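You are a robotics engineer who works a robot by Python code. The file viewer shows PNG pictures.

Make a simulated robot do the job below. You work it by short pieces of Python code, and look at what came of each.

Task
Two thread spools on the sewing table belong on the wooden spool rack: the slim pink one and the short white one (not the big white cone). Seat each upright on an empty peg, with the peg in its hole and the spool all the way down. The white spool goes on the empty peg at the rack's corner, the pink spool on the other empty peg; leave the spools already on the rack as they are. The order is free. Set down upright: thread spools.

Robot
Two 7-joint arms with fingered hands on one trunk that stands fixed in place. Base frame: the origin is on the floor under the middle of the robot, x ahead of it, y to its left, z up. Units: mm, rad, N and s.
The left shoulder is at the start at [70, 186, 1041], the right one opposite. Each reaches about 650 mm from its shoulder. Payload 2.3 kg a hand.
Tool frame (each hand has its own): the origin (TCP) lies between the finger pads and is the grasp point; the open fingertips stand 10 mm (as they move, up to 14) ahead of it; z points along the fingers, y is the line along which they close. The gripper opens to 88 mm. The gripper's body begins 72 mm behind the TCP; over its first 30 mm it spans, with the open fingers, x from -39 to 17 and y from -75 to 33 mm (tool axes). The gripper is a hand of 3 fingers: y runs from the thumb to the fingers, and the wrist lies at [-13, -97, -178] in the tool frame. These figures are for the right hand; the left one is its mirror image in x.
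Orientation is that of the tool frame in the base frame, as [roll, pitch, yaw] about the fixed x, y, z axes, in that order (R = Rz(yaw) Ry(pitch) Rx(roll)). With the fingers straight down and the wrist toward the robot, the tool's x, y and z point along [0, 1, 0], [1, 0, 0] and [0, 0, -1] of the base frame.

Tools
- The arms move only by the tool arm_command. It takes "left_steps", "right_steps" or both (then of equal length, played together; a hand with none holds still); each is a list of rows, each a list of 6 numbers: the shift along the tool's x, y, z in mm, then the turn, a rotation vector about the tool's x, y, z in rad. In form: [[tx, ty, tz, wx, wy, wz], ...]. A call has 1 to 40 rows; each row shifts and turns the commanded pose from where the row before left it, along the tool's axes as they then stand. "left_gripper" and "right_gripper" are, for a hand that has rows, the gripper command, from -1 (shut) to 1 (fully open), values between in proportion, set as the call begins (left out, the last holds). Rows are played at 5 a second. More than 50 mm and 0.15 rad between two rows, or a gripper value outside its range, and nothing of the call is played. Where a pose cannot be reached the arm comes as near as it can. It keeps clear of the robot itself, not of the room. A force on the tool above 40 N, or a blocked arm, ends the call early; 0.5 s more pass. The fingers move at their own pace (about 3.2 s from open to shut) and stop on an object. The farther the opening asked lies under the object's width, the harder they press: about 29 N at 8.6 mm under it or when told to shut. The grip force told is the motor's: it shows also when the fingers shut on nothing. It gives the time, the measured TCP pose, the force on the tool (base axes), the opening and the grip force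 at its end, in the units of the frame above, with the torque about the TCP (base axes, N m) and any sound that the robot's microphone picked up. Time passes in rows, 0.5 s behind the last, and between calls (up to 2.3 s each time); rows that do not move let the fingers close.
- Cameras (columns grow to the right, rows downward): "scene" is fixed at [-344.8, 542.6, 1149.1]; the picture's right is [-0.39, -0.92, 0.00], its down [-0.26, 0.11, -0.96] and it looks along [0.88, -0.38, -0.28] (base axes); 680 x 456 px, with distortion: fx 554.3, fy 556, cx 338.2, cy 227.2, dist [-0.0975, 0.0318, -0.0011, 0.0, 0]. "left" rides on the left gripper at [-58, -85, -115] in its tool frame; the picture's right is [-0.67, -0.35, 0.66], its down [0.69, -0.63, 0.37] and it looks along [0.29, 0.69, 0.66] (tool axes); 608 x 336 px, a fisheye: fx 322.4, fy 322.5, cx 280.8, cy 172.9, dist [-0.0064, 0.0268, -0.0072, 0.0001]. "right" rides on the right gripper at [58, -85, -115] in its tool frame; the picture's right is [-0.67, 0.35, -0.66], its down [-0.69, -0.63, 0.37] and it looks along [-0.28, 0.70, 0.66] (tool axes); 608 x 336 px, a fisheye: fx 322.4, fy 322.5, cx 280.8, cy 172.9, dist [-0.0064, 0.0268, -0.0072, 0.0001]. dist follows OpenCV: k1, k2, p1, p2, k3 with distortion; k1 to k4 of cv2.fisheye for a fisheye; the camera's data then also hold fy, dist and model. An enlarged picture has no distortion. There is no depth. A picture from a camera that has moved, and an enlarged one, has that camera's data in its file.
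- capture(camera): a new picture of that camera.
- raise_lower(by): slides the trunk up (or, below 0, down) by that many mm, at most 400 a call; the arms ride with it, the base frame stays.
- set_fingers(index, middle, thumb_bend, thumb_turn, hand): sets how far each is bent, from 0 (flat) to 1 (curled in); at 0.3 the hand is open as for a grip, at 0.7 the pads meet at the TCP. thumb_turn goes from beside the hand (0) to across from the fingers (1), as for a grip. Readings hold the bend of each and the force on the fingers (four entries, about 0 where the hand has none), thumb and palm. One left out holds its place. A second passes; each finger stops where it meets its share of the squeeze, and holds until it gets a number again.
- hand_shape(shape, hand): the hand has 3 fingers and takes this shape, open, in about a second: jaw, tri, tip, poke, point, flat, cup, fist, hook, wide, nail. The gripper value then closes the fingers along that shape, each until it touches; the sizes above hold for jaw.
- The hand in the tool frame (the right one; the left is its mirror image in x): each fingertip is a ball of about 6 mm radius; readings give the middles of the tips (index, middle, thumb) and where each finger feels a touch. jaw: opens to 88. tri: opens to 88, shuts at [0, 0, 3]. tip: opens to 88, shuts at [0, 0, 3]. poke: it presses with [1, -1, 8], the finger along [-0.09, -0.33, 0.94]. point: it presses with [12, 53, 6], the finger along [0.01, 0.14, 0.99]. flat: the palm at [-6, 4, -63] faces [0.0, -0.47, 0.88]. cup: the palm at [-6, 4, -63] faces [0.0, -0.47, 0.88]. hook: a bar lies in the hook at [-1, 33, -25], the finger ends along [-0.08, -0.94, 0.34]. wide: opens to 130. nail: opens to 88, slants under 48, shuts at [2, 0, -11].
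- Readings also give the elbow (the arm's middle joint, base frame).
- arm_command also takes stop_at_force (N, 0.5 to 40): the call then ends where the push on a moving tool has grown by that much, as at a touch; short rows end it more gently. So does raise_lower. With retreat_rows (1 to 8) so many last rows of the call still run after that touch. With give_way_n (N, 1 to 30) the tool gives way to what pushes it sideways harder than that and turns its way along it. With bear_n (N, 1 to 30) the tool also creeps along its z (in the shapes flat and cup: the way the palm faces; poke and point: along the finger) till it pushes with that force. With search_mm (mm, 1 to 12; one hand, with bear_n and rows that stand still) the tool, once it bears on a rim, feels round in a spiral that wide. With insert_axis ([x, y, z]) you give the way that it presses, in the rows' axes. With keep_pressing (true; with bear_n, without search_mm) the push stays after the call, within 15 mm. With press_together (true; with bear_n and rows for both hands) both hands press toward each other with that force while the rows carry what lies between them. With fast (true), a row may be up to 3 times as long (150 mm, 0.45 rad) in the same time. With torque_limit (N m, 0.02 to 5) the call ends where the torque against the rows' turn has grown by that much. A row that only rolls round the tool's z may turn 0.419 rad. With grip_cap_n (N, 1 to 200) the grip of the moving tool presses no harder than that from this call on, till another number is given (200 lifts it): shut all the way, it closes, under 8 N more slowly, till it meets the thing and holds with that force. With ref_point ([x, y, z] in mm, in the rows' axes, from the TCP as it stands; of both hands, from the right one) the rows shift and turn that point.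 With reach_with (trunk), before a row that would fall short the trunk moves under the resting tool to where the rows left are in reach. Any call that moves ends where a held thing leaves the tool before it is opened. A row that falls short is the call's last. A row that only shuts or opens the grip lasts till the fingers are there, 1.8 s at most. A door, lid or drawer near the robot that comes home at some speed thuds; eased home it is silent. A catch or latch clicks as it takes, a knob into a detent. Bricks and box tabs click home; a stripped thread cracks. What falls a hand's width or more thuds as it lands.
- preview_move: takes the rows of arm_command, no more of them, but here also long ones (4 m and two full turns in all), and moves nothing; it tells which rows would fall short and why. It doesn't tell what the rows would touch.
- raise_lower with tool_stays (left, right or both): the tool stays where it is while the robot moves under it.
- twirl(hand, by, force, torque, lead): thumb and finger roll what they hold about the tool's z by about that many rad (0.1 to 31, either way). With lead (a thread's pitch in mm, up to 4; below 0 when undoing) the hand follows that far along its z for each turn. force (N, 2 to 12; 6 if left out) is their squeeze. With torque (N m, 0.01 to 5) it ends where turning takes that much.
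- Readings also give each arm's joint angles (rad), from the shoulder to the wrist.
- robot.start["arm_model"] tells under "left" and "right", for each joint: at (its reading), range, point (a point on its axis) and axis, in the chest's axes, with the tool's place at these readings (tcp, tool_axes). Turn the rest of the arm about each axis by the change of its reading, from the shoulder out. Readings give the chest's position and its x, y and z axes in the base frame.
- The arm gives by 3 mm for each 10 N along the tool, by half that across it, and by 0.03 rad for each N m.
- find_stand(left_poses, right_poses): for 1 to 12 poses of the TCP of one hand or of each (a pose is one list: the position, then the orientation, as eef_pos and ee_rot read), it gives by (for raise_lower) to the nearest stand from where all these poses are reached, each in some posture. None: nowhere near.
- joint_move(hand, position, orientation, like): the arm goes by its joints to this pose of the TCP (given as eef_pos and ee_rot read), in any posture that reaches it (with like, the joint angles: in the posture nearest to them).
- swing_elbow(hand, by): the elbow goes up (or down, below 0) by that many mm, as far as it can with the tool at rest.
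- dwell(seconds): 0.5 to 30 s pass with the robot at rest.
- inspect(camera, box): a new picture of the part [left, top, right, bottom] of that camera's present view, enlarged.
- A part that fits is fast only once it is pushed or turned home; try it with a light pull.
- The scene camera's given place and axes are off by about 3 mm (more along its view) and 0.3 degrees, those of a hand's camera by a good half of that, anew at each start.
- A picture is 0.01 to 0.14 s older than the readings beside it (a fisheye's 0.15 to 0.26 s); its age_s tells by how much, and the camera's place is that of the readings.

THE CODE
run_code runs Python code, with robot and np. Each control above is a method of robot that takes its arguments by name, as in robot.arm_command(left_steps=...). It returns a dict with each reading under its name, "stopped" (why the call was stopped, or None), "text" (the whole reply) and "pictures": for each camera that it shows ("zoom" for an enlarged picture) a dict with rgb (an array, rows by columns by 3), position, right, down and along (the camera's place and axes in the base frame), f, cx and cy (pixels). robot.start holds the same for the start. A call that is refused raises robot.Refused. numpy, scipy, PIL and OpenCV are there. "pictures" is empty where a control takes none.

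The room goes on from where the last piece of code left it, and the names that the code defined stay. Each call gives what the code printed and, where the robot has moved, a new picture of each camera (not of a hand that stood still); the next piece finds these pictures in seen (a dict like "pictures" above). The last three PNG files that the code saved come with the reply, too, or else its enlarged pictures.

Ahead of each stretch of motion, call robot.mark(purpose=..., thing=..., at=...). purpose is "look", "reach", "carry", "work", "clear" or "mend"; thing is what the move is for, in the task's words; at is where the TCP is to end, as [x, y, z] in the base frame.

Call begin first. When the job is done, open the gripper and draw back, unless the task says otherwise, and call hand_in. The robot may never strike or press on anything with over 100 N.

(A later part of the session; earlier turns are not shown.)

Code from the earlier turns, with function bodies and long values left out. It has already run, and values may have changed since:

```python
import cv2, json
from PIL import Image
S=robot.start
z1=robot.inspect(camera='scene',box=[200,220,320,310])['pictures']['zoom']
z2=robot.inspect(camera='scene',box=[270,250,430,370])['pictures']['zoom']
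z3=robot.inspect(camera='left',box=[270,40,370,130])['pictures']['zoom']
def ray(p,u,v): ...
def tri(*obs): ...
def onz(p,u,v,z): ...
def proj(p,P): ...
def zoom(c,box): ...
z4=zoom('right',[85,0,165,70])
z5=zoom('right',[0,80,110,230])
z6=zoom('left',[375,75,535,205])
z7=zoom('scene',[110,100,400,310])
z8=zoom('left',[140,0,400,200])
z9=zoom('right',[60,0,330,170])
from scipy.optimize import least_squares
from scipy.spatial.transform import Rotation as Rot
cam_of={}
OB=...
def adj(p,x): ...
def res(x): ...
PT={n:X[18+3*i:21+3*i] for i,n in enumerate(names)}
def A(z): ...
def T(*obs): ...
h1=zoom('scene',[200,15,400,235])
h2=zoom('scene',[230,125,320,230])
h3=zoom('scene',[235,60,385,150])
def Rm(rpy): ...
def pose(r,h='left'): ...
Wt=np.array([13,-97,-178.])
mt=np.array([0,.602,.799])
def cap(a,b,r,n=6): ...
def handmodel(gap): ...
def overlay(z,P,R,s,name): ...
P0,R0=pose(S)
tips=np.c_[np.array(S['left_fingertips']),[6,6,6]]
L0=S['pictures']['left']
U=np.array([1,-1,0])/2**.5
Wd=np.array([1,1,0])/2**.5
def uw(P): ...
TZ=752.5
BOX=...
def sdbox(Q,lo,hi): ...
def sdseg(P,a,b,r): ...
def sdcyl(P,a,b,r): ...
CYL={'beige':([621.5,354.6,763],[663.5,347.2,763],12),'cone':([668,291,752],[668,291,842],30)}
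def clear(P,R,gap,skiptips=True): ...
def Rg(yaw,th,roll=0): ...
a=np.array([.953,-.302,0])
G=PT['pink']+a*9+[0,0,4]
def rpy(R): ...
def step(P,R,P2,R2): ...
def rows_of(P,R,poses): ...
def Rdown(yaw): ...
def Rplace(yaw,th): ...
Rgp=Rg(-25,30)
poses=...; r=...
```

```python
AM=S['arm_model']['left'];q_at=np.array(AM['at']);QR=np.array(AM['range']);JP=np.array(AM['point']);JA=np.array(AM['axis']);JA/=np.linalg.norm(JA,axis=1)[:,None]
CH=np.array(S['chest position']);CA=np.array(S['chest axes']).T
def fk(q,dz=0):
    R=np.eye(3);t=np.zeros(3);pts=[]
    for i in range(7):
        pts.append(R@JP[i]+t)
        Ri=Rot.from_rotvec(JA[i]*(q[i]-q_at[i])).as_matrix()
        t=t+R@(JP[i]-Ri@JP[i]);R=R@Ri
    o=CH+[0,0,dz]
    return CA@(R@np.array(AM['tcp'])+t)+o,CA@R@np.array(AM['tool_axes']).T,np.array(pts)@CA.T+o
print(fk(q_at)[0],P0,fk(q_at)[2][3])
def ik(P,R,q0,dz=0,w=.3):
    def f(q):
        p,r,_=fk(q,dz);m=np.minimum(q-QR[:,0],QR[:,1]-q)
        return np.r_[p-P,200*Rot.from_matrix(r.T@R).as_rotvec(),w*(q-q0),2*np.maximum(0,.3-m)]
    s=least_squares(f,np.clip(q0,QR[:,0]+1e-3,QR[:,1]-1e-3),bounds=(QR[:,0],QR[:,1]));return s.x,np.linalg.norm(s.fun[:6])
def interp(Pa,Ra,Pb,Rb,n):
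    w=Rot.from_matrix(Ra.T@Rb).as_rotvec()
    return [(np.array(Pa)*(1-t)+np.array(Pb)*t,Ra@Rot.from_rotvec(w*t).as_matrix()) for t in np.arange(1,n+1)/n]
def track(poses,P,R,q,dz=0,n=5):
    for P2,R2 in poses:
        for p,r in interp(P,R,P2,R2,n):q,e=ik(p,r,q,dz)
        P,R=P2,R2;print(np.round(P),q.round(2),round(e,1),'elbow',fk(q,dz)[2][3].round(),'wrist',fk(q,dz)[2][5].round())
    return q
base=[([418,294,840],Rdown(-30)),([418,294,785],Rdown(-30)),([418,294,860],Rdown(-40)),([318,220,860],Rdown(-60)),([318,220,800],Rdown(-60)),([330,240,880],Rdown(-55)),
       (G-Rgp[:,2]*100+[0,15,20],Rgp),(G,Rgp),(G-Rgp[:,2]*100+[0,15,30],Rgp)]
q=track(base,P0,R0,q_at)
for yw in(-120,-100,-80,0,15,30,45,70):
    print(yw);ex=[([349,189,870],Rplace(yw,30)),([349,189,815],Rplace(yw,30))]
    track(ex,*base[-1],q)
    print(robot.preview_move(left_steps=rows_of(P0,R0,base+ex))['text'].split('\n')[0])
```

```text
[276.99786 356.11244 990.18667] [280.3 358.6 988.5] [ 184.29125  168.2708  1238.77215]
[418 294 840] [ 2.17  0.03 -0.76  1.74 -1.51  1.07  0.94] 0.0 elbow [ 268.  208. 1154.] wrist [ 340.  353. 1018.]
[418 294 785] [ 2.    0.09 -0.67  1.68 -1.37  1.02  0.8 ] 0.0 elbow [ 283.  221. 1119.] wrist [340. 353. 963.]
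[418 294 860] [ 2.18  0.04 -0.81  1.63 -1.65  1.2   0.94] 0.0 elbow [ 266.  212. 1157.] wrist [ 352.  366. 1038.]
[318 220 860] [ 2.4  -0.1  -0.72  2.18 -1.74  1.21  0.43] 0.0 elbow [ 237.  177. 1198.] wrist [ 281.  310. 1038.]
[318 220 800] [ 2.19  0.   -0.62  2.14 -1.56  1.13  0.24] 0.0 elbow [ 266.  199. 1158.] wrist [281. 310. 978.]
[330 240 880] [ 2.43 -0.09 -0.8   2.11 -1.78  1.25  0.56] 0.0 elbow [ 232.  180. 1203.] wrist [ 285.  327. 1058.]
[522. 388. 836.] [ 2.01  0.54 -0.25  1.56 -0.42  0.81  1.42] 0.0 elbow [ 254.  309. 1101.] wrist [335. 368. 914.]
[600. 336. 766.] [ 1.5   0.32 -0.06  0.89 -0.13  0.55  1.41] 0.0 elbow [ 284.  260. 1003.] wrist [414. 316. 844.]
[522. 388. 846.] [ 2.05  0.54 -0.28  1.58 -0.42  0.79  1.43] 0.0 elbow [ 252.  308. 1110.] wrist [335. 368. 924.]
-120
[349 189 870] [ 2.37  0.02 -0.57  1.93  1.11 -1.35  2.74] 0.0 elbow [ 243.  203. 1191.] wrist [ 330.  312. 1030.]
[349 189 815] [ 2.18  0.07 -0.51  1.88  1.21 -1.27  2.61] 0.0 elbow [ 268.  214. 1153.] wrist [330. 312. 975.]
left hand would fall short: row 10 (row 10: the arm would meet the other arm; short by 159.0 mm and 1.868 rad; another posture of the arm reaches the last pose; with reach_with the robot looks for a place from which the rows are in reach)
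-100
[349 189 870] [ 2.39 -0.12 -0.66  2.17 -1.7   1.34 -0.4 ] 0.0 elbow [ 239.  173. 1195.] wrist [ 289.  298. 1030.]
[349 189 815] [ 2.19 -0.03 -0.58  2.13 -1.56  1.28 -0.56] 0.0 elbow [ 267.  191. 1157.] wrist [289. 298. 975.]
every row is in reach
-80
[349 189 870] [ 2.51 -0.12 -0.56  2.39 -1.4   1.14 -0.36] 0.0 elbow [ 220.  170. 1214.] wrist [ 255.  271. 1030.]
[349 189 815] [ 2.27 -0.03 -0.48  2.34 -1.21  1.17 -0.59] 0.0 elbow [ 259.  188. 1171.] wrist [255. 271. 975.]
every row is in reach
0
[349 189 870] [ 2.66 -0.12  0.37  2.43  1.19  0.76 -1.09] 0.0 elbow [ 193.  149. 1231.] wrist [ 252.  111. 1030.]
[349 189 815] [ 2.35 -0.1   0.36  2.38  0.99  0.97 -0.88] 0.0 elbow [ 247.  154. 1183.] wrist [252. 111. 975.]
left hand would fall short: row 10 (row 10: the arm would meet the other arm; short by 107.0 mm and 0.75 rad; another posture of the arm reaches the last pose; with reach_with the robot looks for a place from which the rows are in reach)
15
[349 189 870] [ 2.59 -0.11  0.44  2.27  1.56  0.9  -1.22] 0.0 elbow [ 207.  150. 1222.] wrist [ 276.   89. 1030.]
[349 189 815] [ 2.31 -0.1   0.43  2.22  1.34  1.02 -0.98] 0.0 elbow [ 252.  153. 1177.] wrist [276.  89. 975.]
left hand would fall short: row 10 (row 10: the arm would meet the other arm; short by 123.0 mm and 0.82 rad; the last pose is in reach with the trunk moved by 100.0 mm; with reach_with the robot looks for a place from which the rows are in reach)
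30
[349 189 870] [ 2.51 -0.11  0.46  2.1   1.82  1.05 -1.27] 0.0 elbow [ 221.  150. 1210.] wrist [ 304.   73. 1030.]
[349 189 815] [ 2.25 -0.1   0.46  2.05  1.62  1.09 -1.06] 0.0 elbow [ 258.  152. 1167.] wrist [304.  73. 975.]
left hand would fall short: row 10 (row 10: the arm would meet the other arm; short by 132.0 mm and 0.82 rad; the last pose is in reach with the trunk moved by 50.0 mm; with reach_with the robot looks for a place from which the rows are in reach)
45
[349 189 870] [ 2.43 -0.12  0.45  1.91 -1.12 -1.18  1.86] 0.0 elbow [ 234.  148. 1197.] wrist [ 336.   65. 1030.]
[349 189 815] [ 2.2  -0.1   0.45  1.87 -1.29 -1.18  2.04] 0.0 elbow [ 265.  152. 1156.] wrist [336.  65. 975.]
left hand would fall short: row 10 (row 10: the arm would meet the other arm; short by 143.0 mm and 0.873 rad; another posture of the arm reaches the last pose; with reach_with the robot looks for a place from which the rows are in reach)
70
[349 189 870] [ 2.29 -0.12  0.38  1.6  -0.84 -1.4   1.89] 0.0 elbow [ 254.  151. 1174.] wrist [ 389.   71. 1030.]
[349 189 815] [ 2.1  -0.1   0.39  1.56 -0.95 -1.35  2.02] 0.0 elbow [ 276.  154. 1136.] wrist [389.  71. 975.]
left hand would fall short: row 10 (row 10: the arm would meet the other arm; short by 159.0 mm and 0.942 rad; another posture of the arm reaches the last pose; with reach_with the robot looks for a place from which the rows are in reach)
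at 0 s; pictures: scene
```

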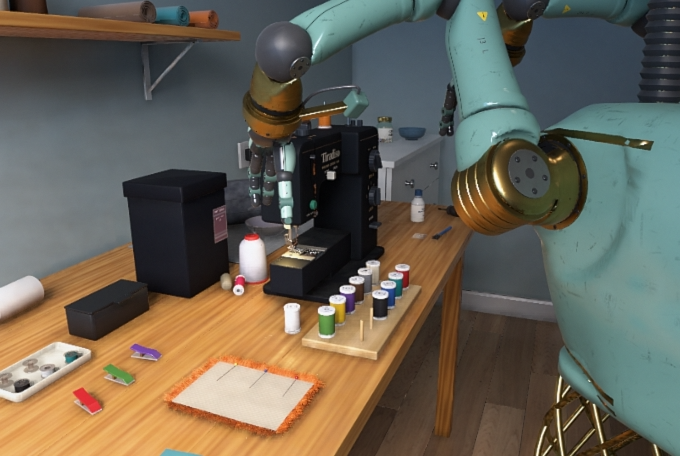

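```python
from scipy.interpolate import CubicSpline
from scipy.spatial.transform import RotationSpline
def path(P,R,wps,v=30,w=.1,nmin=3):
    Ps=np.array([P]+[p for p,_ in wps],float);Rs=Rot.from_matrix([R]+[r for _,r in wps])
    d=[max(np.linalg.norm(Ps[i+1]-Ps[i])/v,(Rs[i].inv()*Rs[i+1]).magnitude()/w,1e-3) for i in range(len(wps))]
    s=np.r_[0,np.cumsum(d)];n=int(max(nmin,np.ceil(s[-1]*1.25)))
    t=np.arange(1,n+1)/n;t=.5*t+.5*(3*t**2-2*t**3)
    cs=CubicSpline(s,Ps,bc_type='natural');rs=RotationSpline(s,Rs)
    return [(cs(x),rs(x).as_matrix()) for x in t*s[-1]]
last=S
def show(r):
    print('stopped',r['stopped'])
    print('\n'.join(l for l in r['text'].split('\n') if not l.startswith('right') and not l.startswith('chest ax')))
def go(wps,v=30,w=.1,nmin=3,hold=0,start=None,**kw):
    global last
    P,R=start if start is not None else pose(last)
    rows=rows_of(P,R,path(P,R,wps,v,w,nmin))+[[0]*6]*hold
    last=robot.arm_command(left_steps=rows,**kw);show(last);return last
robot.mark(purpose='reach',thing='short white spool',at=[417,293,789])
r=go([([390,306,880],Rdown(-25)),([417,293,828],Rdown(-30))],left_gripper=0.14)
```

```text
stopped None
time_s: 2.6
left_eef_pos: [418.9, 293.3, 828.2]
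left_ee_rot: [3.14, -0.001, 1.049]
left_force: [0.5, 0.8, 0.2]
left_wrist_torque: [0.02, -0.01, 0.03]
left_finger_gap: 49.1
left_grip_force: 0.0
left_shape: jaw
left_bend: [0.48, 0.48, 0.48, 1.0]
left_finger forces: [0.0, 0.0, 0.0, 0.0, 0.0, 0.0]
left_fingertips: [[-4.9, 30.1, 3.0], [9.0, 31.2, 2.7], [-0.2, -31.9, 2.9]]
left_joint angles: [2.112, -0.005, -0.785, 1.768, -1.421, 1.108, 0.888]
left_elbow: [274.4, 201.6, 1145.4]
left joints allow a turn about the tool's z of: [1.396, -0.698]
trunk travel left (down, up): [-599.0, 241.0]
chest position: [4.5, 1.7, 1040.9]
at 3 s; pictures: scene, left
```

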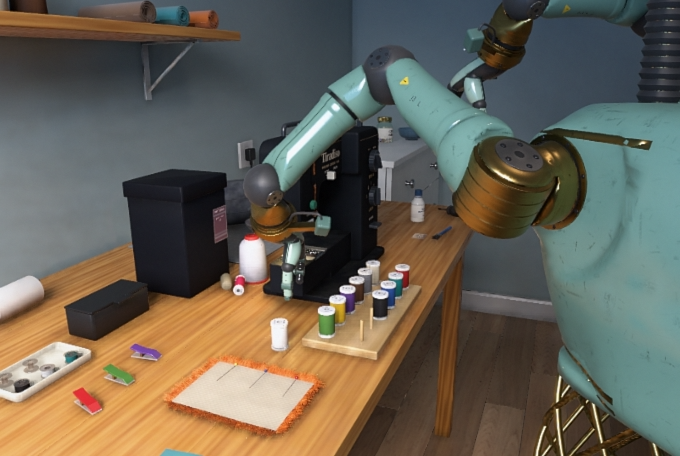

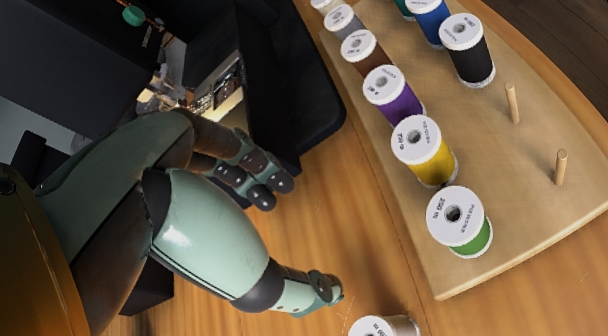

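```python
L1=seen['left'];r1=last
w1=zoom('scene',[250,280,360,360])
w2=zoom('left',[330,270,440,336])
Rr=robot.capture(camera='right')['pictures']['right']
Image.fromarray(w1['rgb']).save('a.png');Image.fromarray(w2['rgb']).save('b.png');Image.fromarray(Rr['rgb']).save('c.png')
```

```text
at 3 s; pictures: a.png, b.png, c.png
```

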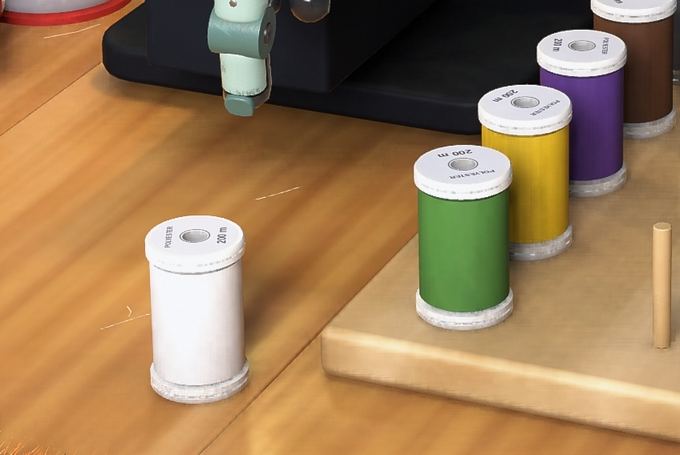

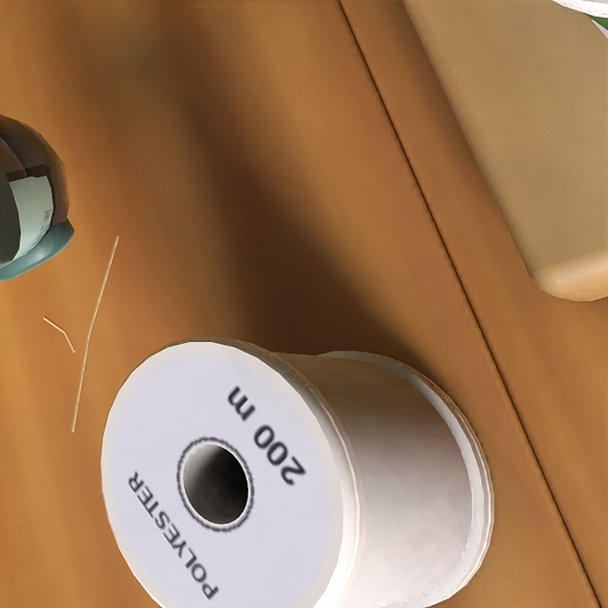

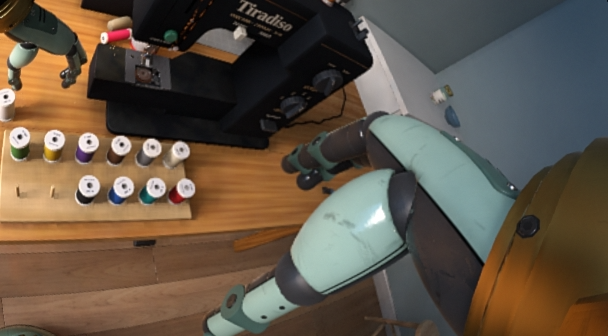

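```python
w3=zoom('left',[350,50,510,270])
w4=zoom('left',[430,5,590,195])
w5=zoom('right',[0,75,70,170])
```

```text
at 3 s; pictures: 034_zoom.png, 035_zoom.png, 036_zoom.png
```

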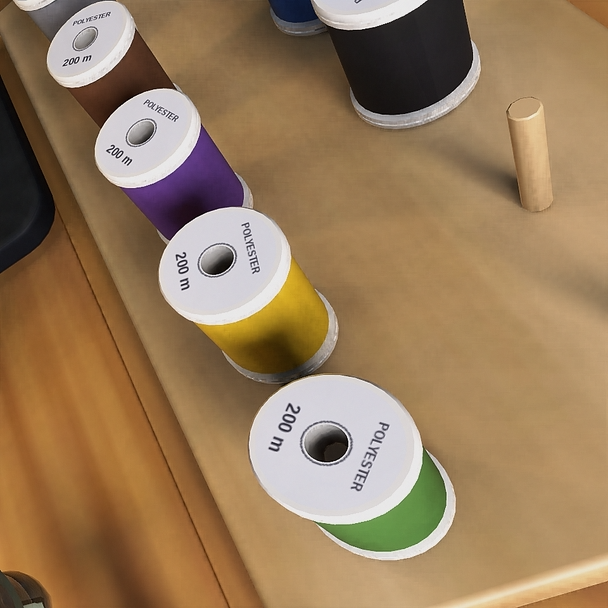

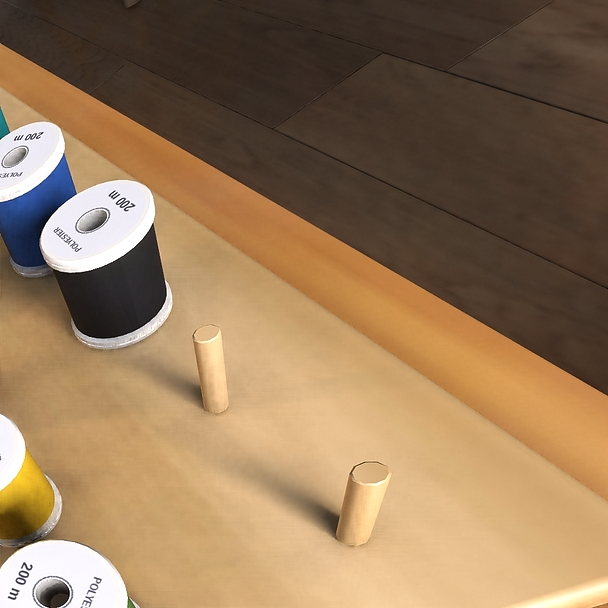

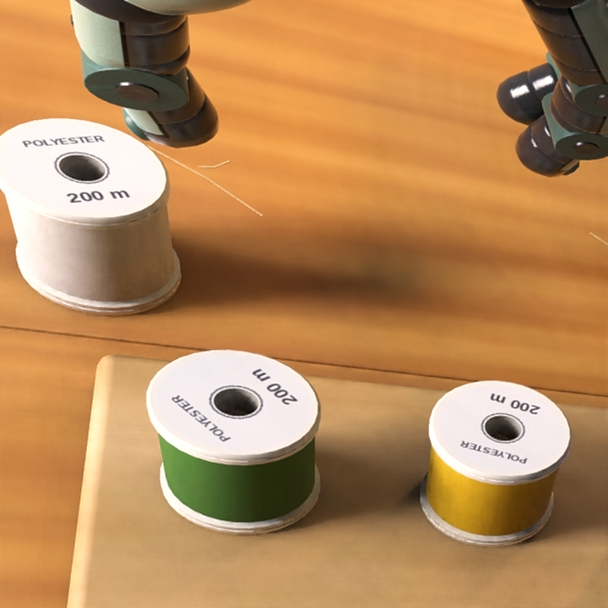

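```python
VIEW={}
def reg(cam,key,*zs):
    for z in zs:VIEW[id(z)]=(cam,key)
reg(0,None,z1,z2,z7,h1,h2,h3,w1);reg(1,'L0',z3,z6,z8);reg(2,'R0',z4,z5,z9);reg(1,'L1',w2,w3,w4,L1);reg(2,'R1',w5)
OB={k:list(v) for k,v in OB.items()}
OB['white2']=[(w1,194.5,235.5),(w2,215.5,484),(w5,82,168)]
OB['green']+=[(w1,462.5,164),(w3,326,443),(w5,236,402)]
OB['yellow']+=[(w1,524.5,102),(w3,217,260),(w5,502,428)]
OB['purple']+=[(w1,581.5,45.5),(w3,141,133)]
OB['black']+=[(w4,92,220.5)]
OB['peg1']+=[(w1,662,227),(w4,370.5,473)]
OB['peg2']+=[(w3,524.5,108),(w4,206,333)]
KNOWN=[]
def adjc(p,x,y=None):
    C=np.c_[p['right'],p['down'],p['along']]
    v=np.r_[C@x[:3],C@x[3:6]]
    if y is not None:v=v+y
    return adj(p,v)
def bundle():
    global BX,BK,PT
    names=list(OB);BK=sorted({k for c,k in VIEW.values() if k});n0=18+6*len(BK)
    def cam(z,x):
        c,k=VIEW[id(z)];i=18+6*BK.index(k) if k else None
        return adjc(z,x[6*c:6*c+6],x[i:i+6] if k else None)
    def res(x):
        r=[];cache={}
        def C(z):
            if id(z) not in cache:cache[id(z)]=cam(z,x)
            return cache[id(z)]
        for c in range(3):
            s=1 if c==0 else .55
            r+=list(x[6*c:6*c+3]/(np.array([2.5,2.5,4])*s))+list(x[6*c+3:6*c+6]/(np.radians(.25)*s))
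        r+=list(x[18:n0]/np.tile([.4,.4,.4,.0015,.0015,.0015],len(BK)))
        for i,n in enumerate(names):
            P=x[n0+3*i:n0+3+3*i]
            for z,u,v in OB[n]:r+=list((proj(C(z),P)[0]-[u,v])/1.0)
        for P,z,u,v,sg in KNOWN:r+=list((proj(C(z),P)[0]-[u,v])/sg)
        return np.array(r)
    x0=np.concatenate([np.zeros(n0)]+[tri(*OB[n])[0] for n in names])
    s=least_squares(res,x0,x_scale='jac');BX=s.x
    cov=np.sqrt(np.diag(np.linalg.inv(s.jac.T@s.jac)))
    np.set_printoptions(suppress=True,linewidth=160)
    print(BX[:n0].reshape(-1,6).round(4),BK,np.sqrt(np.mean(s.fun[n0:]**2)))
    PT={n:BX[n0+3*i:n0+3+3*i] for i,n in enumerate(names)}
    for i,n in enumerate(names):print(n,PT[n].round(1),cov[n0+3*i:n0+3+3*i].round(1))
def A(z,c=None):
    k=None
    if c is None:c,k=VIEW[id(z)]
    y=BX[18+6*BK.index(k):24+6*BK.index(k)] if k in BK else None
    return adjc(z,BX[6*c:6*c+6],y)
bundle()
print(w2['position'],w3['position'],L1['position'],w5['position'],z5['position'])
```

```text
[[-2.0791  2.6669  5.5095  0.0097  0.0021  0.0026]
 [ 0.2569  0.2894  2.9768  0.0059  0.001   0.0072]
 [ 2.9806 -0.7725  0.8169  0.0073 -0.0107 -0.0053]
 [ 0.0449  0.5225 -0.0899  0.0003  0.002   0.0057]
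 [-0.2454 -0.4268 -0.0009 -0.0007 -0.0024 -0.0092]
 [-0.0378  0.2909 -0.4818  0.0016  0.0013 -0.0033]
 [ 0.1862 -0.422   0.6535  0.0006  0.0002  0.008 ]] ['L0', 'L1', 'R0', 'R1'] 1.7745908551220648
white [415.6 294.9 798.2] [1.3 1.1 1.7]
green [357.  260.9 811.4] [1.1 1.  1.6]
yellow [387.2 230.2 811.7] [1.2 1.  1.6]
purple [417.7 199.3 811.7] [1.3 1.  1.7]
black [379.5 160.1 810.6] [1.2 1.  1.6]
peg1 [319.  221.7 801.6] [1.1 0.9 1.6]
peg2 [349.1 191.  802.1] [1.1 0.9 1.6]
peg1b [317.9 221.9 769.5] [1.1 1.  1.7]
peg2b [348.8 191.1 769.5] [1.2 1.  1.7]
pink [585.3 339.7 767.9] [1.9 1.2 2. ]
beige [614.4 354.9 768.8] [2.1 1.3 2.1]
bedc [516.  298.5 835.3] [1.6 1.1 1.7]
screw [542.9 253.  836.3] [1.7 1.1 1.8]
button [527.4 214.3 926.1] [1.9 1.  1.6]
white2 [379.  327.  792.1] [1.2 1.1 1.6]
[316.6 286.1 942.2] [316.6 286.1 942.2] [316.6 286.1 942.2] [ 239.7  114.  1174.4] [ 239.7  114.3 1174.3]
at 3 s; pictures: none, as the robot has not moved
```

```python
nm={id(v):k for k,v in globals().items() if isinstance(v,dict) and 'rgb' in v and k!='z'}
for n in OB:
    print(n,[(nm.get(id(z)),(proj(A(z),PT[n])[0]-[u,v]).round(1).tolist()) for z,u,v in OB[n]])
for z in (z5,z6,w2,w3,w4,w5,L1):print({a:b for a,b in z.items() if a!='rgb'})
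P1,R1=pose(r1)
print(R1.T@(L1['position']-P1),R1.T@L1['right'],R1.T@L1['down'],R1.T@L1['along'])
for n in('green','yellow','purple','black','peg1','peg2','white2'):
    zz={'peg1':799,'peg2':799,'white2':793}.get(n,807)
    print(n,[(nm.get(id(z)),onz(z,u,v,zz)[:2].tolist()) for z,u,v in OB[n]])
```

```text
white [('z2', [-0.5, -0.8]), ('z5', [0.2, 0.7]), ('z6', [-0.0, 0.8])]
green [('z2', [-1.1, -1.5]), ('z5', [-0.6, -0.4]), ('z6', [0.0, -0.5]), ('w1', [0.1, -2.6]), ('w3', [5.6, 5.6]), ('w5', [7.0, -2.5])]
yellow [('z2', [-0.4, -1.2]), ('z5', [-2.4, -0.1]), ('z6', [0.3, -0.0]), ('w1', [0.4, -1.4]), ('w3', [1.0, 2.3]), ('w5', [3.0, 0.6])]
purple [('z2', [-0.2, 0.9]), ('z5', [-1.4, 1.1]), ('z6', [0.9, -0.8]), ('w1', [0.6, -0.2]), ('w3', [-1.9, 0.3])]
black [('z2', [-0.2, 0.6]), ('z5', [-1.3, 0.9]), ('z6', [1.1, 0.3]), ('w4', [-2.1, -0.8])]
peg1 [('z2', [-0.3, 0.8]), ('z5', [2.7, -1.9]), ('z6', [-1.6, -0.1]), ('w1', [-0.8, 0.7]), ('w4', [2.3, -0.2])]
peg2 [('z2', [-0.4, 0.8]), ('z5', [0.3, 0.1]), ('z6', [-1.2, -0.8]), ('w3', [0.1, -0.1]), ('w4', [0.7, 0.0])]
peg1b [('z2', [-0.3, 0.3]), ('z5', [-0.1, -0.6]), ('z6', [0.6, -0.4])]
peg2b [('z2', [-0.3, 0.6]), ('z5', [-0.5, 0.1]), ('z6', [-0.1, -1.1])]
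pink [('z1', [-0.1, -0.5]), ('z3', [-0.2, 0.4]), ('z4', [0.1, 0.4])]
beige [('z1', [0.6, -0.2]), ('z3', [0.2, 1.0]), ('z4', [0.7, -0.5])]
bedc [('z1', [1.5, -1.4]), ('z3', [0.2, 2.5]), ('z4', [1.4, -0.6])]
screw [('z1', [-1.1, 0.2]), ('z3', [-0.4, -1.0]), ('z4', [-0.7, 0.9])]
button [('z7', [-0.6, 0.6]), ('z8', [-0.4, -0.7]), ('z9', [-0.5, 0.5])]
white2 [('w1', [1.7, 4.6]), ('w2', [-3.7, -4.4]), ('w5', [-9.0, 2.0])]
{'position': array([ 239.7,  114.3, 1174.3]), 'right': array([ 0.3489, -0.6697,  0.6556]), 'down': array([-0.6304, -0.6853, -0.3645]), 'along': array([ 0.6934, -0.2862, -0.6613]), 'f': 943.1, 'cx': 1155.1, 'cy': 379.9, 'age_s': 0.236}
{'position': array([ 196.2,  301. , 1105. ]), 'right': array([-0.3485, -0.672 , -0.6534]), 'down': array([-0.6308,  0.6838, -0.3668]), 'along': array([ 0.6933,  0.2843, -0.6622]), 'f': 823.8, 'cx': -249.0, 'cy': 416.6, 'age_s': 0.201}
{'position': array([316.6, 286.1, 942.2]), 'right': array([-0.6338, -0.4069, -0.6578]), 'down': array([-0.2034,  0.9083, -0.3657]), 'along': array([ 0.7463, -0.0979, -0.6584]), 'f': 1395.7, 'cx': -221.5, 'cy': -339.7, 'age_s': 0.21}
{'position': array([316.6, 286.1, 942.2]), 'right': array([-0.6338, -0.4069, -0.6578]), 'down': array([-0.2034,  0.9083, -0.3657]), 'along': array([ 0.7463, -0.0979, -0.6584]), 'f': 702.2, 'cx': -92.9, 'cy': 343.0, 'age_s': 0.21}
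{'position': array([316.6, 286.1, 942.2]), 'right': array([-0.6338, -0.4069, -0.6578]), 'down': array([-0.2034,  0.9083, -0.3657]), 'along': array([ 0.7463, -0.0979, -0.6584]), 'f': 545.0, 'cx': -272.6, 'cy': 515.5, 'age_s': 0.21}
{'position': array([ 239.7,  114. , 1174.4]), 'right': array([ 0.3493, -0.6691,  0.656 ]), 'down': array([-0.6306, -0.6857, -0.3635]), 'along': array([ 0.693 , -0.2868, -0.6614]), 'f': 1321.3, 'cx': 1617.8, 'cy': 592.7, 'age_s': 0.244}
{'position': array([316.6, 286.1, 942.2]), 'right': array([-0.6338, -0.4069, -0.6578]), 'down': array([-0.2034,  0.9083, -0.3657]), 'along': array([ 0.7463, -0.0979, -0.6584]), 'f': 322.4, 'cx': 280.8, 'cy': 172.9, 'fy': 322.5, 'dist': array([-0.0064,  0.0268, -0.0072,  0.0001]), 'model': 'fisheye', 'age_s': 0.21}
[ -57.11806312  -84.91593348 -114.19256152] [-0.66931948 -0.34768883  0.65657809] [ 0.6856798  -0.62964675  0.36538352] [0.28645392 0.69473345 0.65979409]
green [('z2', [350.4, 262.6]), ('z5', [359.1, 259.6]), ('z6', [359.2, 258.4]), ('w1', [350.4, 263.1]), ('w3', [358.2, 260.2]), ('w5', [358.5, 259.2])]
yellow [('z2', [380.8, 232.2]), ('z5', [389.9, 228.3]), ('z6', [390.7, 226.9]), ('w1', [381.2, 232.3]), ('w3', [389.9, 228.6]), ('w5', [389.4, 228.2])]
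purple [('z2', [412.7, 200.8]), ('z5', [420.8, 197.4]), ('z6', [422.1, 195.6]), ('w1', [411.8, 201.5]), ('w3', [421.5, 197.2])]
black [('z2', [372.5, 162.5]), ('z5', [381.4, 157.9]), ('z6', [382.8, 155.4]), ('w4', [381.5, 156.7])]
peg1 [('z2', [311.3, 224.1]), ('z5', [319.3, 220.0]), ('z6', [319.4, 218.3]), ('w1', [311.1, 224.1]), ('w4', [318.1, 220.0])]
peg2 [('z2', [341.8, 193.3]), ('z5', [350.2, 189.2]), ('z6', [350.3, 187.2]), ('w3', [349.6, 188.5]), ('w4', [349.8, 188.4])]
white2 [('w1', [365.4, 331.8]), ('w2', [375.7, 329.0]), ('w5', [382.6, 321.6])]
at 3 s; pictures: none, as the robot has not moved
```

```python
print(onz(Rr,6,97,793), proj(Rr,[375.7,329,793]),proj(Rr,[382.6,321.6,793]))
w1b=zoom('scene',[250,280,360,360])
w2b=zoom('left',[330,270,440,336])
w5b=zoom('right',[0,75,70,170])
```

```text
[382.7 321.1 793. ] [[-1.65884029 95.81371893]] [[ 5.66893375 96.77060189]]
at 3 s; pictures: 037_zoom.png, 038_zoom.png, 039_zoom.png
```

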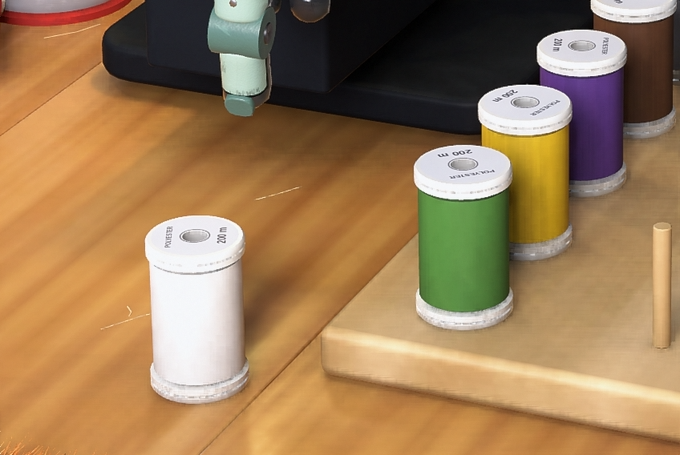

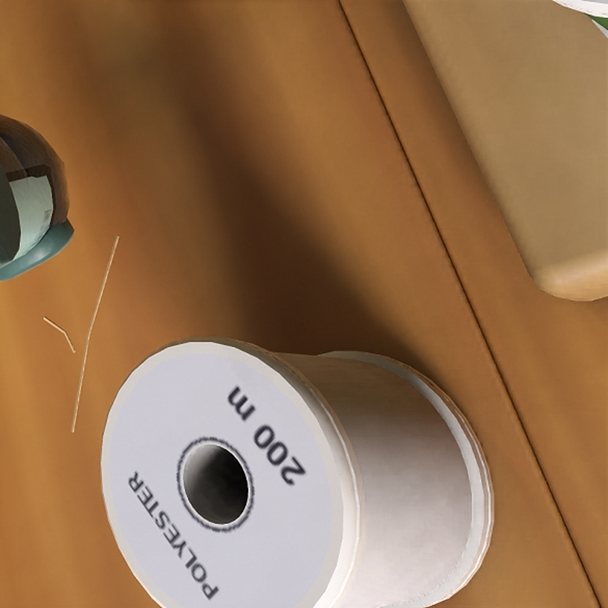

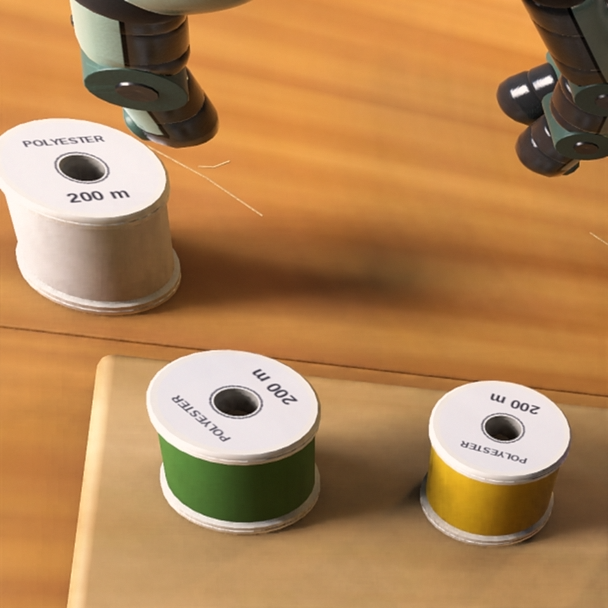

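```python
last=robot.dwell(seconds=0.5);show(last)
w1b=zoom('scene',[250,280,360,360])
w2b=zoom('left',[330,270,440,336])
w5b=zoom('right',[0,75,70,170])
Image.fromarray(w1b['rgb']).save('a.png');Image.fromarray(w2b['rgb']).save('b.png');Image.fromarray(w5b['rgb']).save('c.png')
```

```text
stopped None
time_s: 3.1
left_eef_pos: [418.5, 293.2, 827.9]
left_ee_rot: [3.14, 0.001, 1.049]
left_force: [0.1, -0.1, -0.3]
left_mean force: [-0.32, -0.12, 0.06]
left_wrist_torque: [-0.01, -0.01, 0.0]
left_finger_gap: 49.1
left_grip_force: 0.0
left_shape: jaw
left_bend: [0.48, 0.48, 0.48, 1.0]
left_finger forces: [0.0, 0.0, 0.0, 0.0, 0.0, 0.0]
left_fingertips: [[-4.9, 30.1, 3.0], [9.0, 31.2, 2.7], [-0.2, -31.9, 2.9]]
left_joint angles: [2.112, -0.007, -0.785, 1.772, -1.421, 1.108, 0.887]
left_elbow: [274.4, 201.6, 1145.4]
trunk travel left (down, up): [-599.0, 241.0]
chest position: [4.6, 1.8, 1040.9]
at 3 s; pictures: scene, a.png, b.png, c.png
```

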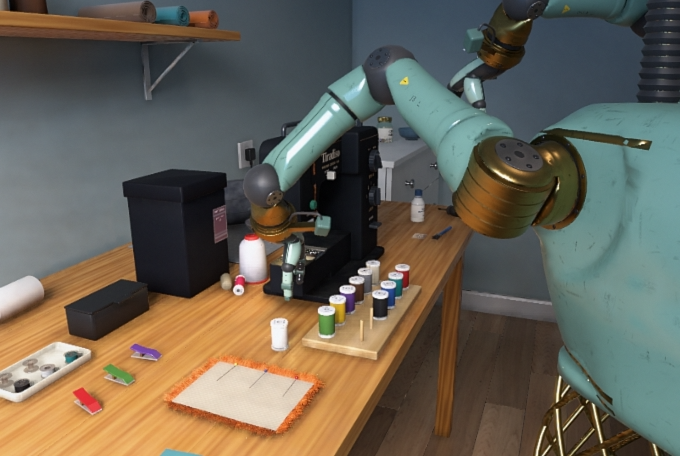

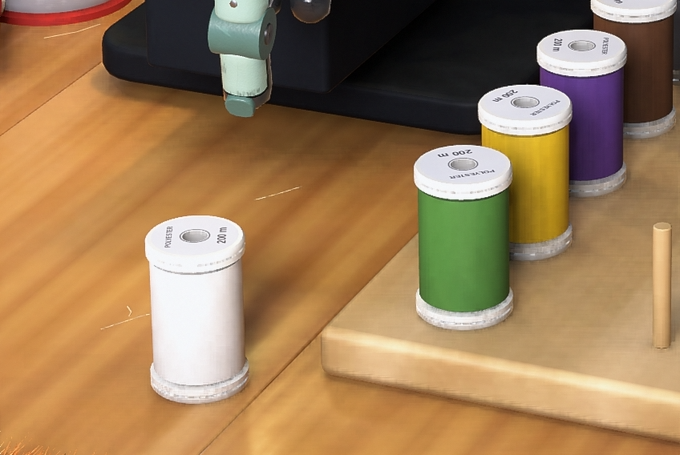

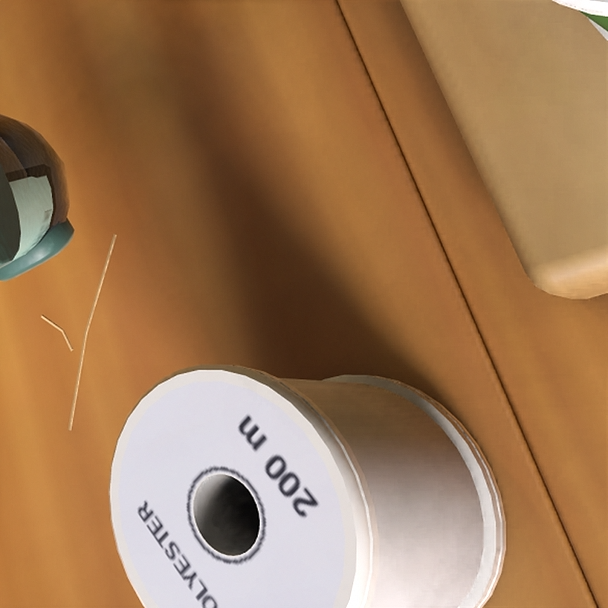

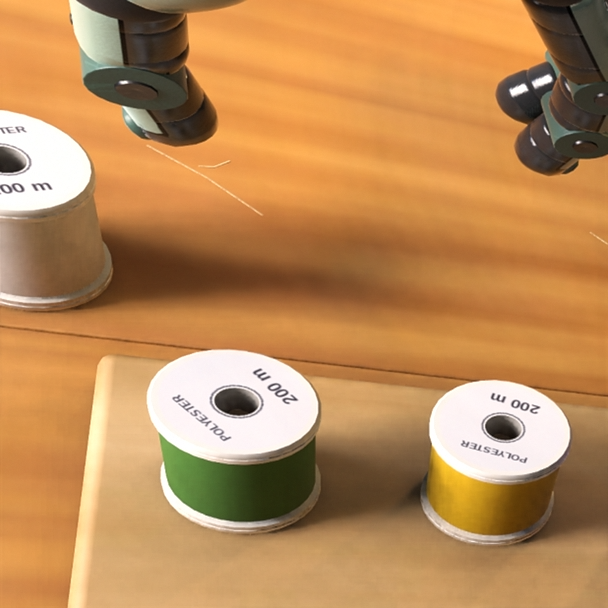

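```python
reg(0,None,w1b);reg(1,'L2',w2b);reg(2,'R2',w5b)
OB['white2']=[(w1b,194.5,235.5),(w2b,226,515),(w5b,4,159)]
OB['green']+=[(w5b,237,401.5)];OB['yellow']+=[(w5b,503,427)]
OB['scr']=[(w2,117,237),(w2b,115,235),(w5,262,215),(w5b,262.5,215),(z5,189,111.5)]
bundle()
for n in OB:
    print(n,[(proj(A(z),PT[n])[0]-[u,v]).round(1).tolist() for z,u,v in OB[n]])
```

```text
[[ 0.5556 -2.0916 -1.2333  0.0016 -0.0019  0.0011]
 [ 0.1636  0.579   4.1803  0.001   0.0007  0.001 ]
 [ 1.0426 -0.3397  0.1727  0.002  -0.0007  0.0001]
 [-0.01    0.2647 -0.2066  0.0002  0.0003  0.0003]
 [-0.1657 -0.1807  0.0778 -0.0004 -0.     -0.0009]
 [ 0.1256 -0.0287  0.0094 -0.     -0.0001 -0.0001]
 [-0.0026 -0.0812 -0.0092  0.0001  0.0001  0.0003]
 [ 0.0987  0.0478  0.0486  0.0002 -0.0004  0.0001]
 [-0.0432 -0.0075  0.0251  0.0001 -0.0001  0.0001]] ['L0', 'L1', 'L2', 'R0', 'R1', 'R2'] 0.43531993699770233
white [420.1 294.8 792.5] [1.3 1.  1.7]
green [360.2 260.3 806.1] [1.1 0.9 1.6]
yellow [391.3 229.1 806.1] [1.2 0.9 1.6]
purple [422.4 198.1 806.2] [1.3 0.9 1.7]
black [383.  158.3 806.1] [1.2 0.9 1.6]
peg1 [320.6 220.7 797.8] [1.1 0.9 1.6]
peg2 [351.6 189.6 798. ] [1.1 0.9 1.6]
peg1b [320.4 220.7 764.5] [1.1 0.9 1.7]
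peg2b [351.7 189.5 764.3] [1.1 0.9 1.7]
pink [595.5 340.6 759.1] [1.9 1.2 2. ]
beige [625.7 356.2 759.6] [2.1 1.3 2.1]
bedc [523.  298.7 829.2] [1.6 1.1 1.7]
screw [550.7 252.4 830. ] [1.7 1.  1.8]
button [533.8 213.4 922.2] [1.9 1.  1.7]
white2 [375.6 330.  791.9] [1.2 1.1 1.6]
scr [418.8 320.6 749.7] [1.3 1.1 2. ]
white [[-0.2, -0.4], [0.0, 0.6], [-0.4, 0.3]]
green [[-0.9, 0.1], [-0.2, 0.6], [0.0, -0.2], [0.3, -0.1], [-0.0, -0.1], [0.0, -0.1], [-0.0, -0.1]]
yellow [[-0.4, -0.1], [-0.5, -0.0], [-0.2, 0.1], [0.5, 0.2], [-0.1, -0.1], [0.2, -0.3], [0.1, 0.3]]
purple [[-0.5, 0.9], [-0.3, -0.1], [-0.2, -0.1], [0.2, -0.1], [-0.2, -0.6]]
black [[0.0, -0.3], [0.2, -0.3], [0.6, 0.6], [-0.3, -0.0]]
peg1 [[0.4, 0.1], [0.2, -0.5], [0.1, 0.6], [0.3, -0.2], [-0.0, 0.0]]
peg2 [[0.0, -0.2], [0.5, 0.0], [-0.7, -0.7], [0.1, 0.3], [0.7, 0.3]]
peg1b [[-0.4, 0.1], [-0.1, 0.0], [0.2, -0.3]]
peg2b [[-0.1, 0.3], [-0.3, 0.3], [-0.2, -0.6]]
pink [[-0.5, 0.2], [-0.2, -0.9], [-0.5, 0.4]]
beige [[-0.1, 0.4], [0.4, -0.4], [-0.1, -0.5]]
bedc [[1.6, -0.9], [0.4, 2.2], [1.3, -1.0]]
screw [[-0.7, 0.0], [-0.1, -0.6], [-0.4, 0.5]]
button [[-0.3, 0.1], [-0.1, -0.2], [-0.2, 0.2]]
white2 [[-0.1, -0.0], [-0.1, -0.1], [-0.3, 0.3]]
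scr [[-0.0, -0.1], [0.1, 0.1], [-0.2, 0.3], [0.2, -0.5], [0.1, 0.0]]
at 3 s; pictures: none, as the robot has not moved
```

```python
Rw=Rdown(-55)
Gw=np.array([375.6,330,785])-1.5*Rw[:,0]
robot.mark(purpose='reach',thing='short white spool',at=Gw.round(1).tolist())
wps=[(Gw+[12,-10,33],Rdown(-49)),(Gw+[0,0,18],Rw),(Gw,Rw)]
for p,_ in path(*pose(last),wps,v=14):print(p.round(1))
r=go(wps,v=14,hold=1)
g1=zoom('scene',[240,280,330,360])
```

```text
[413.6 297.1 827.4]
[406.5 302.8 826.3]
[398.1 309.6 824.1]
[388.8 317.1 819.6]
[379.8 324.6 812.3]
[374.3 329.2 802.6]
[373.6 329.8 792.6]
[374.4 329.1 785. ]
stopped None
time_s: 5.6
left_eef_pos: [375.6, 327.2, 785.7]
left_ee_rot: [-3.141, 0.002, 0.613]
left_force: [-0.3, 0.7, -0.6]
left_wrist_torque: [0.02, 0.02, -0.02]
left_finger_gap: 49.1
left_grip_force: 0.0
left_shape: jaw
left_bend: [0.48, 0.48, 0.48, 1.0]
left_finger forces: [0.1, 0.0, 0.0, 0.1, 0.0, 0.0]
left_fingertips: [[-4.9, 30.1, 3.0], [9.0, 31.2, 2.7], [-0.2, -31.9, 2.9]]
left_joint angles: [1.939, 0.243, -0.808, 1.534, -1.665, 1.321, 0.546]
left_elbow: [278.6, 257.4, 1103.4]
left joints allow a turn about the tool's z of: [2.967, -2.094]
trunk travel left (down, up): [-599.0, 241.0]
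chest position: [4.6, 3.0, 1039.6]
at 6 s; pictures: scene, left, 046_zoom.png
```

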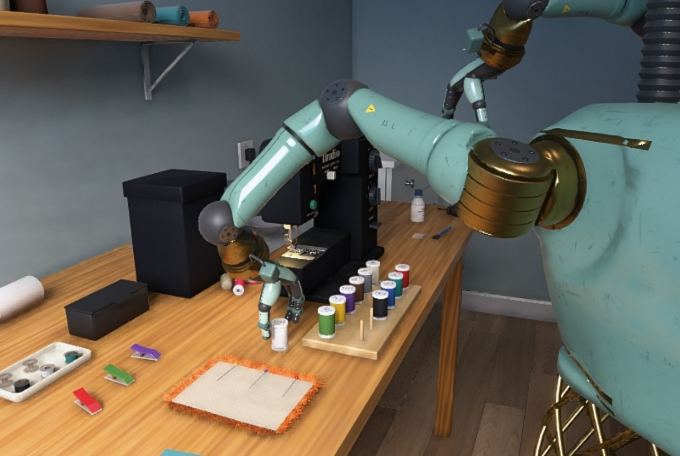

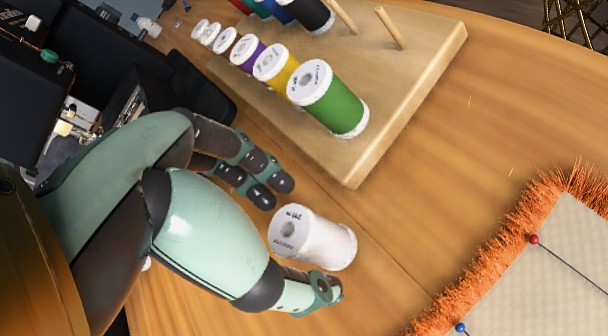

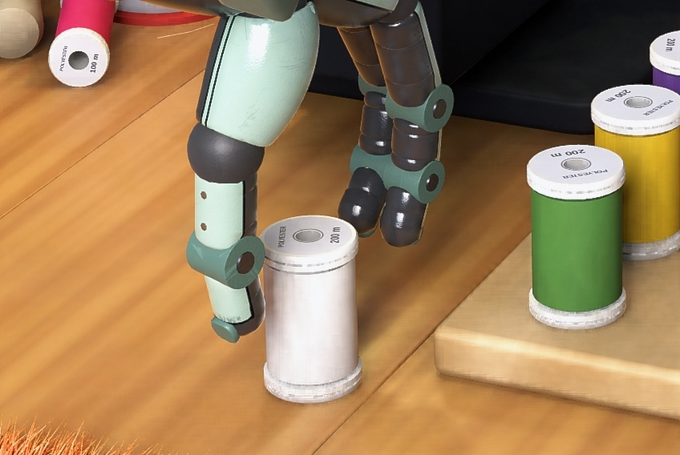

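```python
g2=zoom('left',[230,170,370,320]);g3=zoom('left',[245,0,425,150]);r3=last
P,R=pose(last)
print(onz(A(seen['left'],1),289,229,792))
d=R.T@(Gw-P)
last=robot.arm_command(left_steps=[[*map(float,d/2),0,0,0]]*2+[[0]*6]*7,left_gripper=-1,grip_cap_n=12);show(last)
g4=zoom('left',[230,170,370,320]);r4=last
for n,z in(('a',g2),('b',g3),('c',g4)):Image.fromarray(z['rgb']).save(n+'.png')
```

```text
[375.3 327.7 792. ]
stopped None
time_s: 7.9
left_eef_pos: [371.6, 330.1, 786.2]
left_ee_rot: [3.141, 0.002, 0.613]
left_force: [-0.7, -0.7, -0.8]
left_mean force: [0.0, -0.14, -0.04]
left_wrist_torque: [0.0, -0.01, -0.02]
left_finger_gap: 17.4
left_grip_force: 9.8
left_shape: jaw
left_bend: [0.63, 0.61, 0.62, 1.0]
left_finger forces: [6.0, 2.6, 0.0, 0.0, 8.4, 0.0]
left_fingertips: [[-4.2, 14.0, 3.2], [9.1, 16.1, 3.3], [-0.6, -15.6, 3.4]]
left_touch: [[-3.6, 10.8, 2.8], [7.7, 11.5, 3.0], [1.1, -12.6, 3.4]]
left_joint angles: [1.939, 0.25, -0.812, 1.539, -1.667, 1.325, 0.536]
left_elbow: [276.7, 258.3, 1105.1]
left joints allow a turn about the tool's z of: [2.967, -2.094]
trunk travel left (down, up): [-599.0, 241.0]
chest position: [4.6, 2.9, 1039.6]
at 8 s; pictures: scene, left, a.png, b.png, c.png
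```

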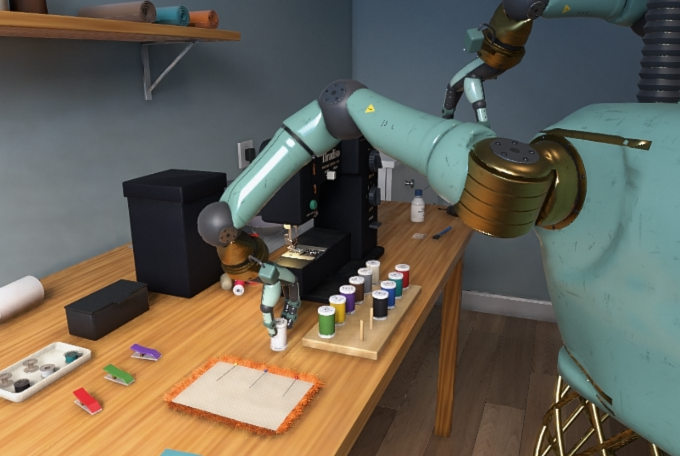

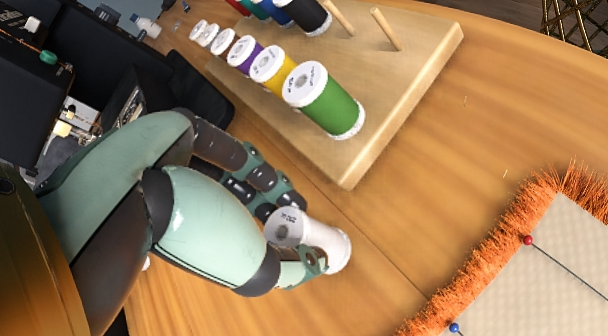

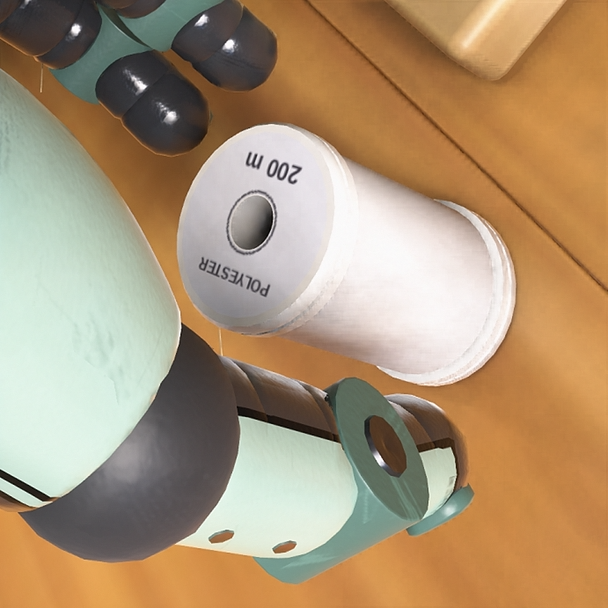

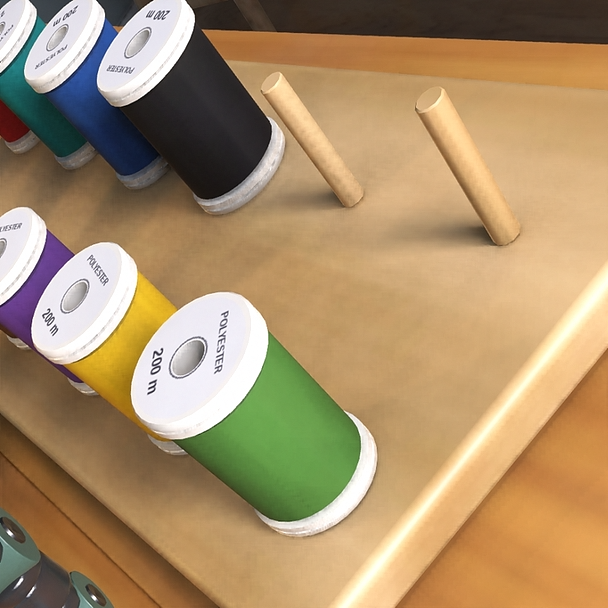

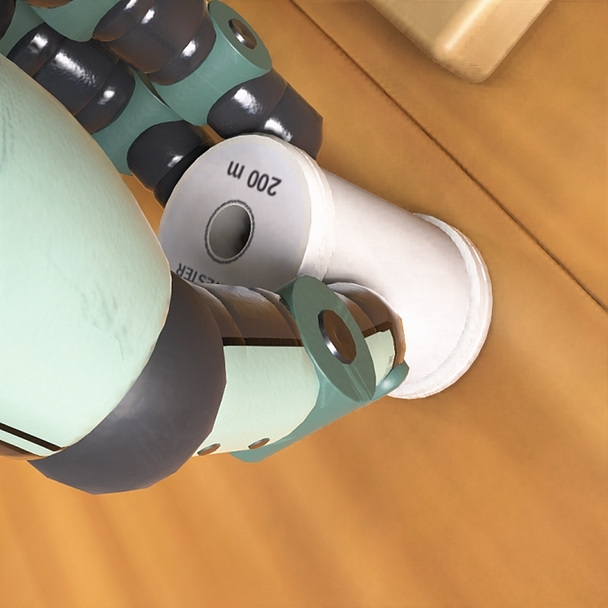

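```python
Tw=np.array([320.6,220.7,840])-2*Rw[:,0]
robot.mark(purpose='carry',thing='short white spool',at=[round(Tw[0],1),round(Tw[1],1),800])
P,R=pose(last)
wps=[(P+[-1,0,28],Rw),([352,300,855],Rw),([326,240,859],Rw),(Tw,Rw)]
for p,_ in path(P,R,wps,v=22):print(p.round(1))
r=go(wps,v=22,hold=2);r5=last
k1=zoom('scene',[325,270,405,355]);k2=zoom('left',[250,170,390,320]);k3=zoom('right',[0,150,70,225])
```

```text
[371.7 330.8 796.5]
[371.1 330.7 810.1]
[368.1 326.8 825.3]
[362.  317.5 840.2]
[353.7 303.2 852.9]
[344.8 285.4 861.7]
[336.5 266.7 865.3]
[329.6 249.6 863.2]
[324.6 236.1 856.4]
[321.2 226.3 847.5]
[319.  219.6 840. ]
stopped None
time_s: 10.7
left_eef_pos: [317.4, 219.2, 838.2]
left_ee_rot: [-3.141, -0.004, 0.606]
left_force: [0.5, 0.7, -0.7]
left_mean force: [0.23, 0.29, -0.5]
left_wrist_torque: [0.01, -0.01, 0.01]
left_finger_gap: 18.0
left_grip_force: 12.6
left_shape: jaw
left_bend: [0.64, 0.62, 0.62, 1.0]
left_finger forces: [8.0, 3.5, 0.0, 0.0, 11.0, 0.1]
left_fingertips: [[-5.3, 12.4, 2.7], [9.2, 15.2, 2.6], [-0.6, -16.1, 2.8]]
left_touch: [[-4.3, 9.5, 2.7], [8.4, 11.0, 2.2], [-1.2, -12.4, 3.0]]
left_joint angles: [2.271, -0.175, -0.768, 2.244, -1.548, 1.285, 0.353]
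left_elbow: [255.4, 164.2, 1174.8]
left joints allow a turn about the tool's z of: [1.92, 0.0]
trunk travel left (down, up): [-599.0, 241.0]
chest position: [2.8, 1.4, 1040.5]
at 11 s; pictures: scene, left, 054_zoom.png, 055_zoom.png, 056_zoom.png
```

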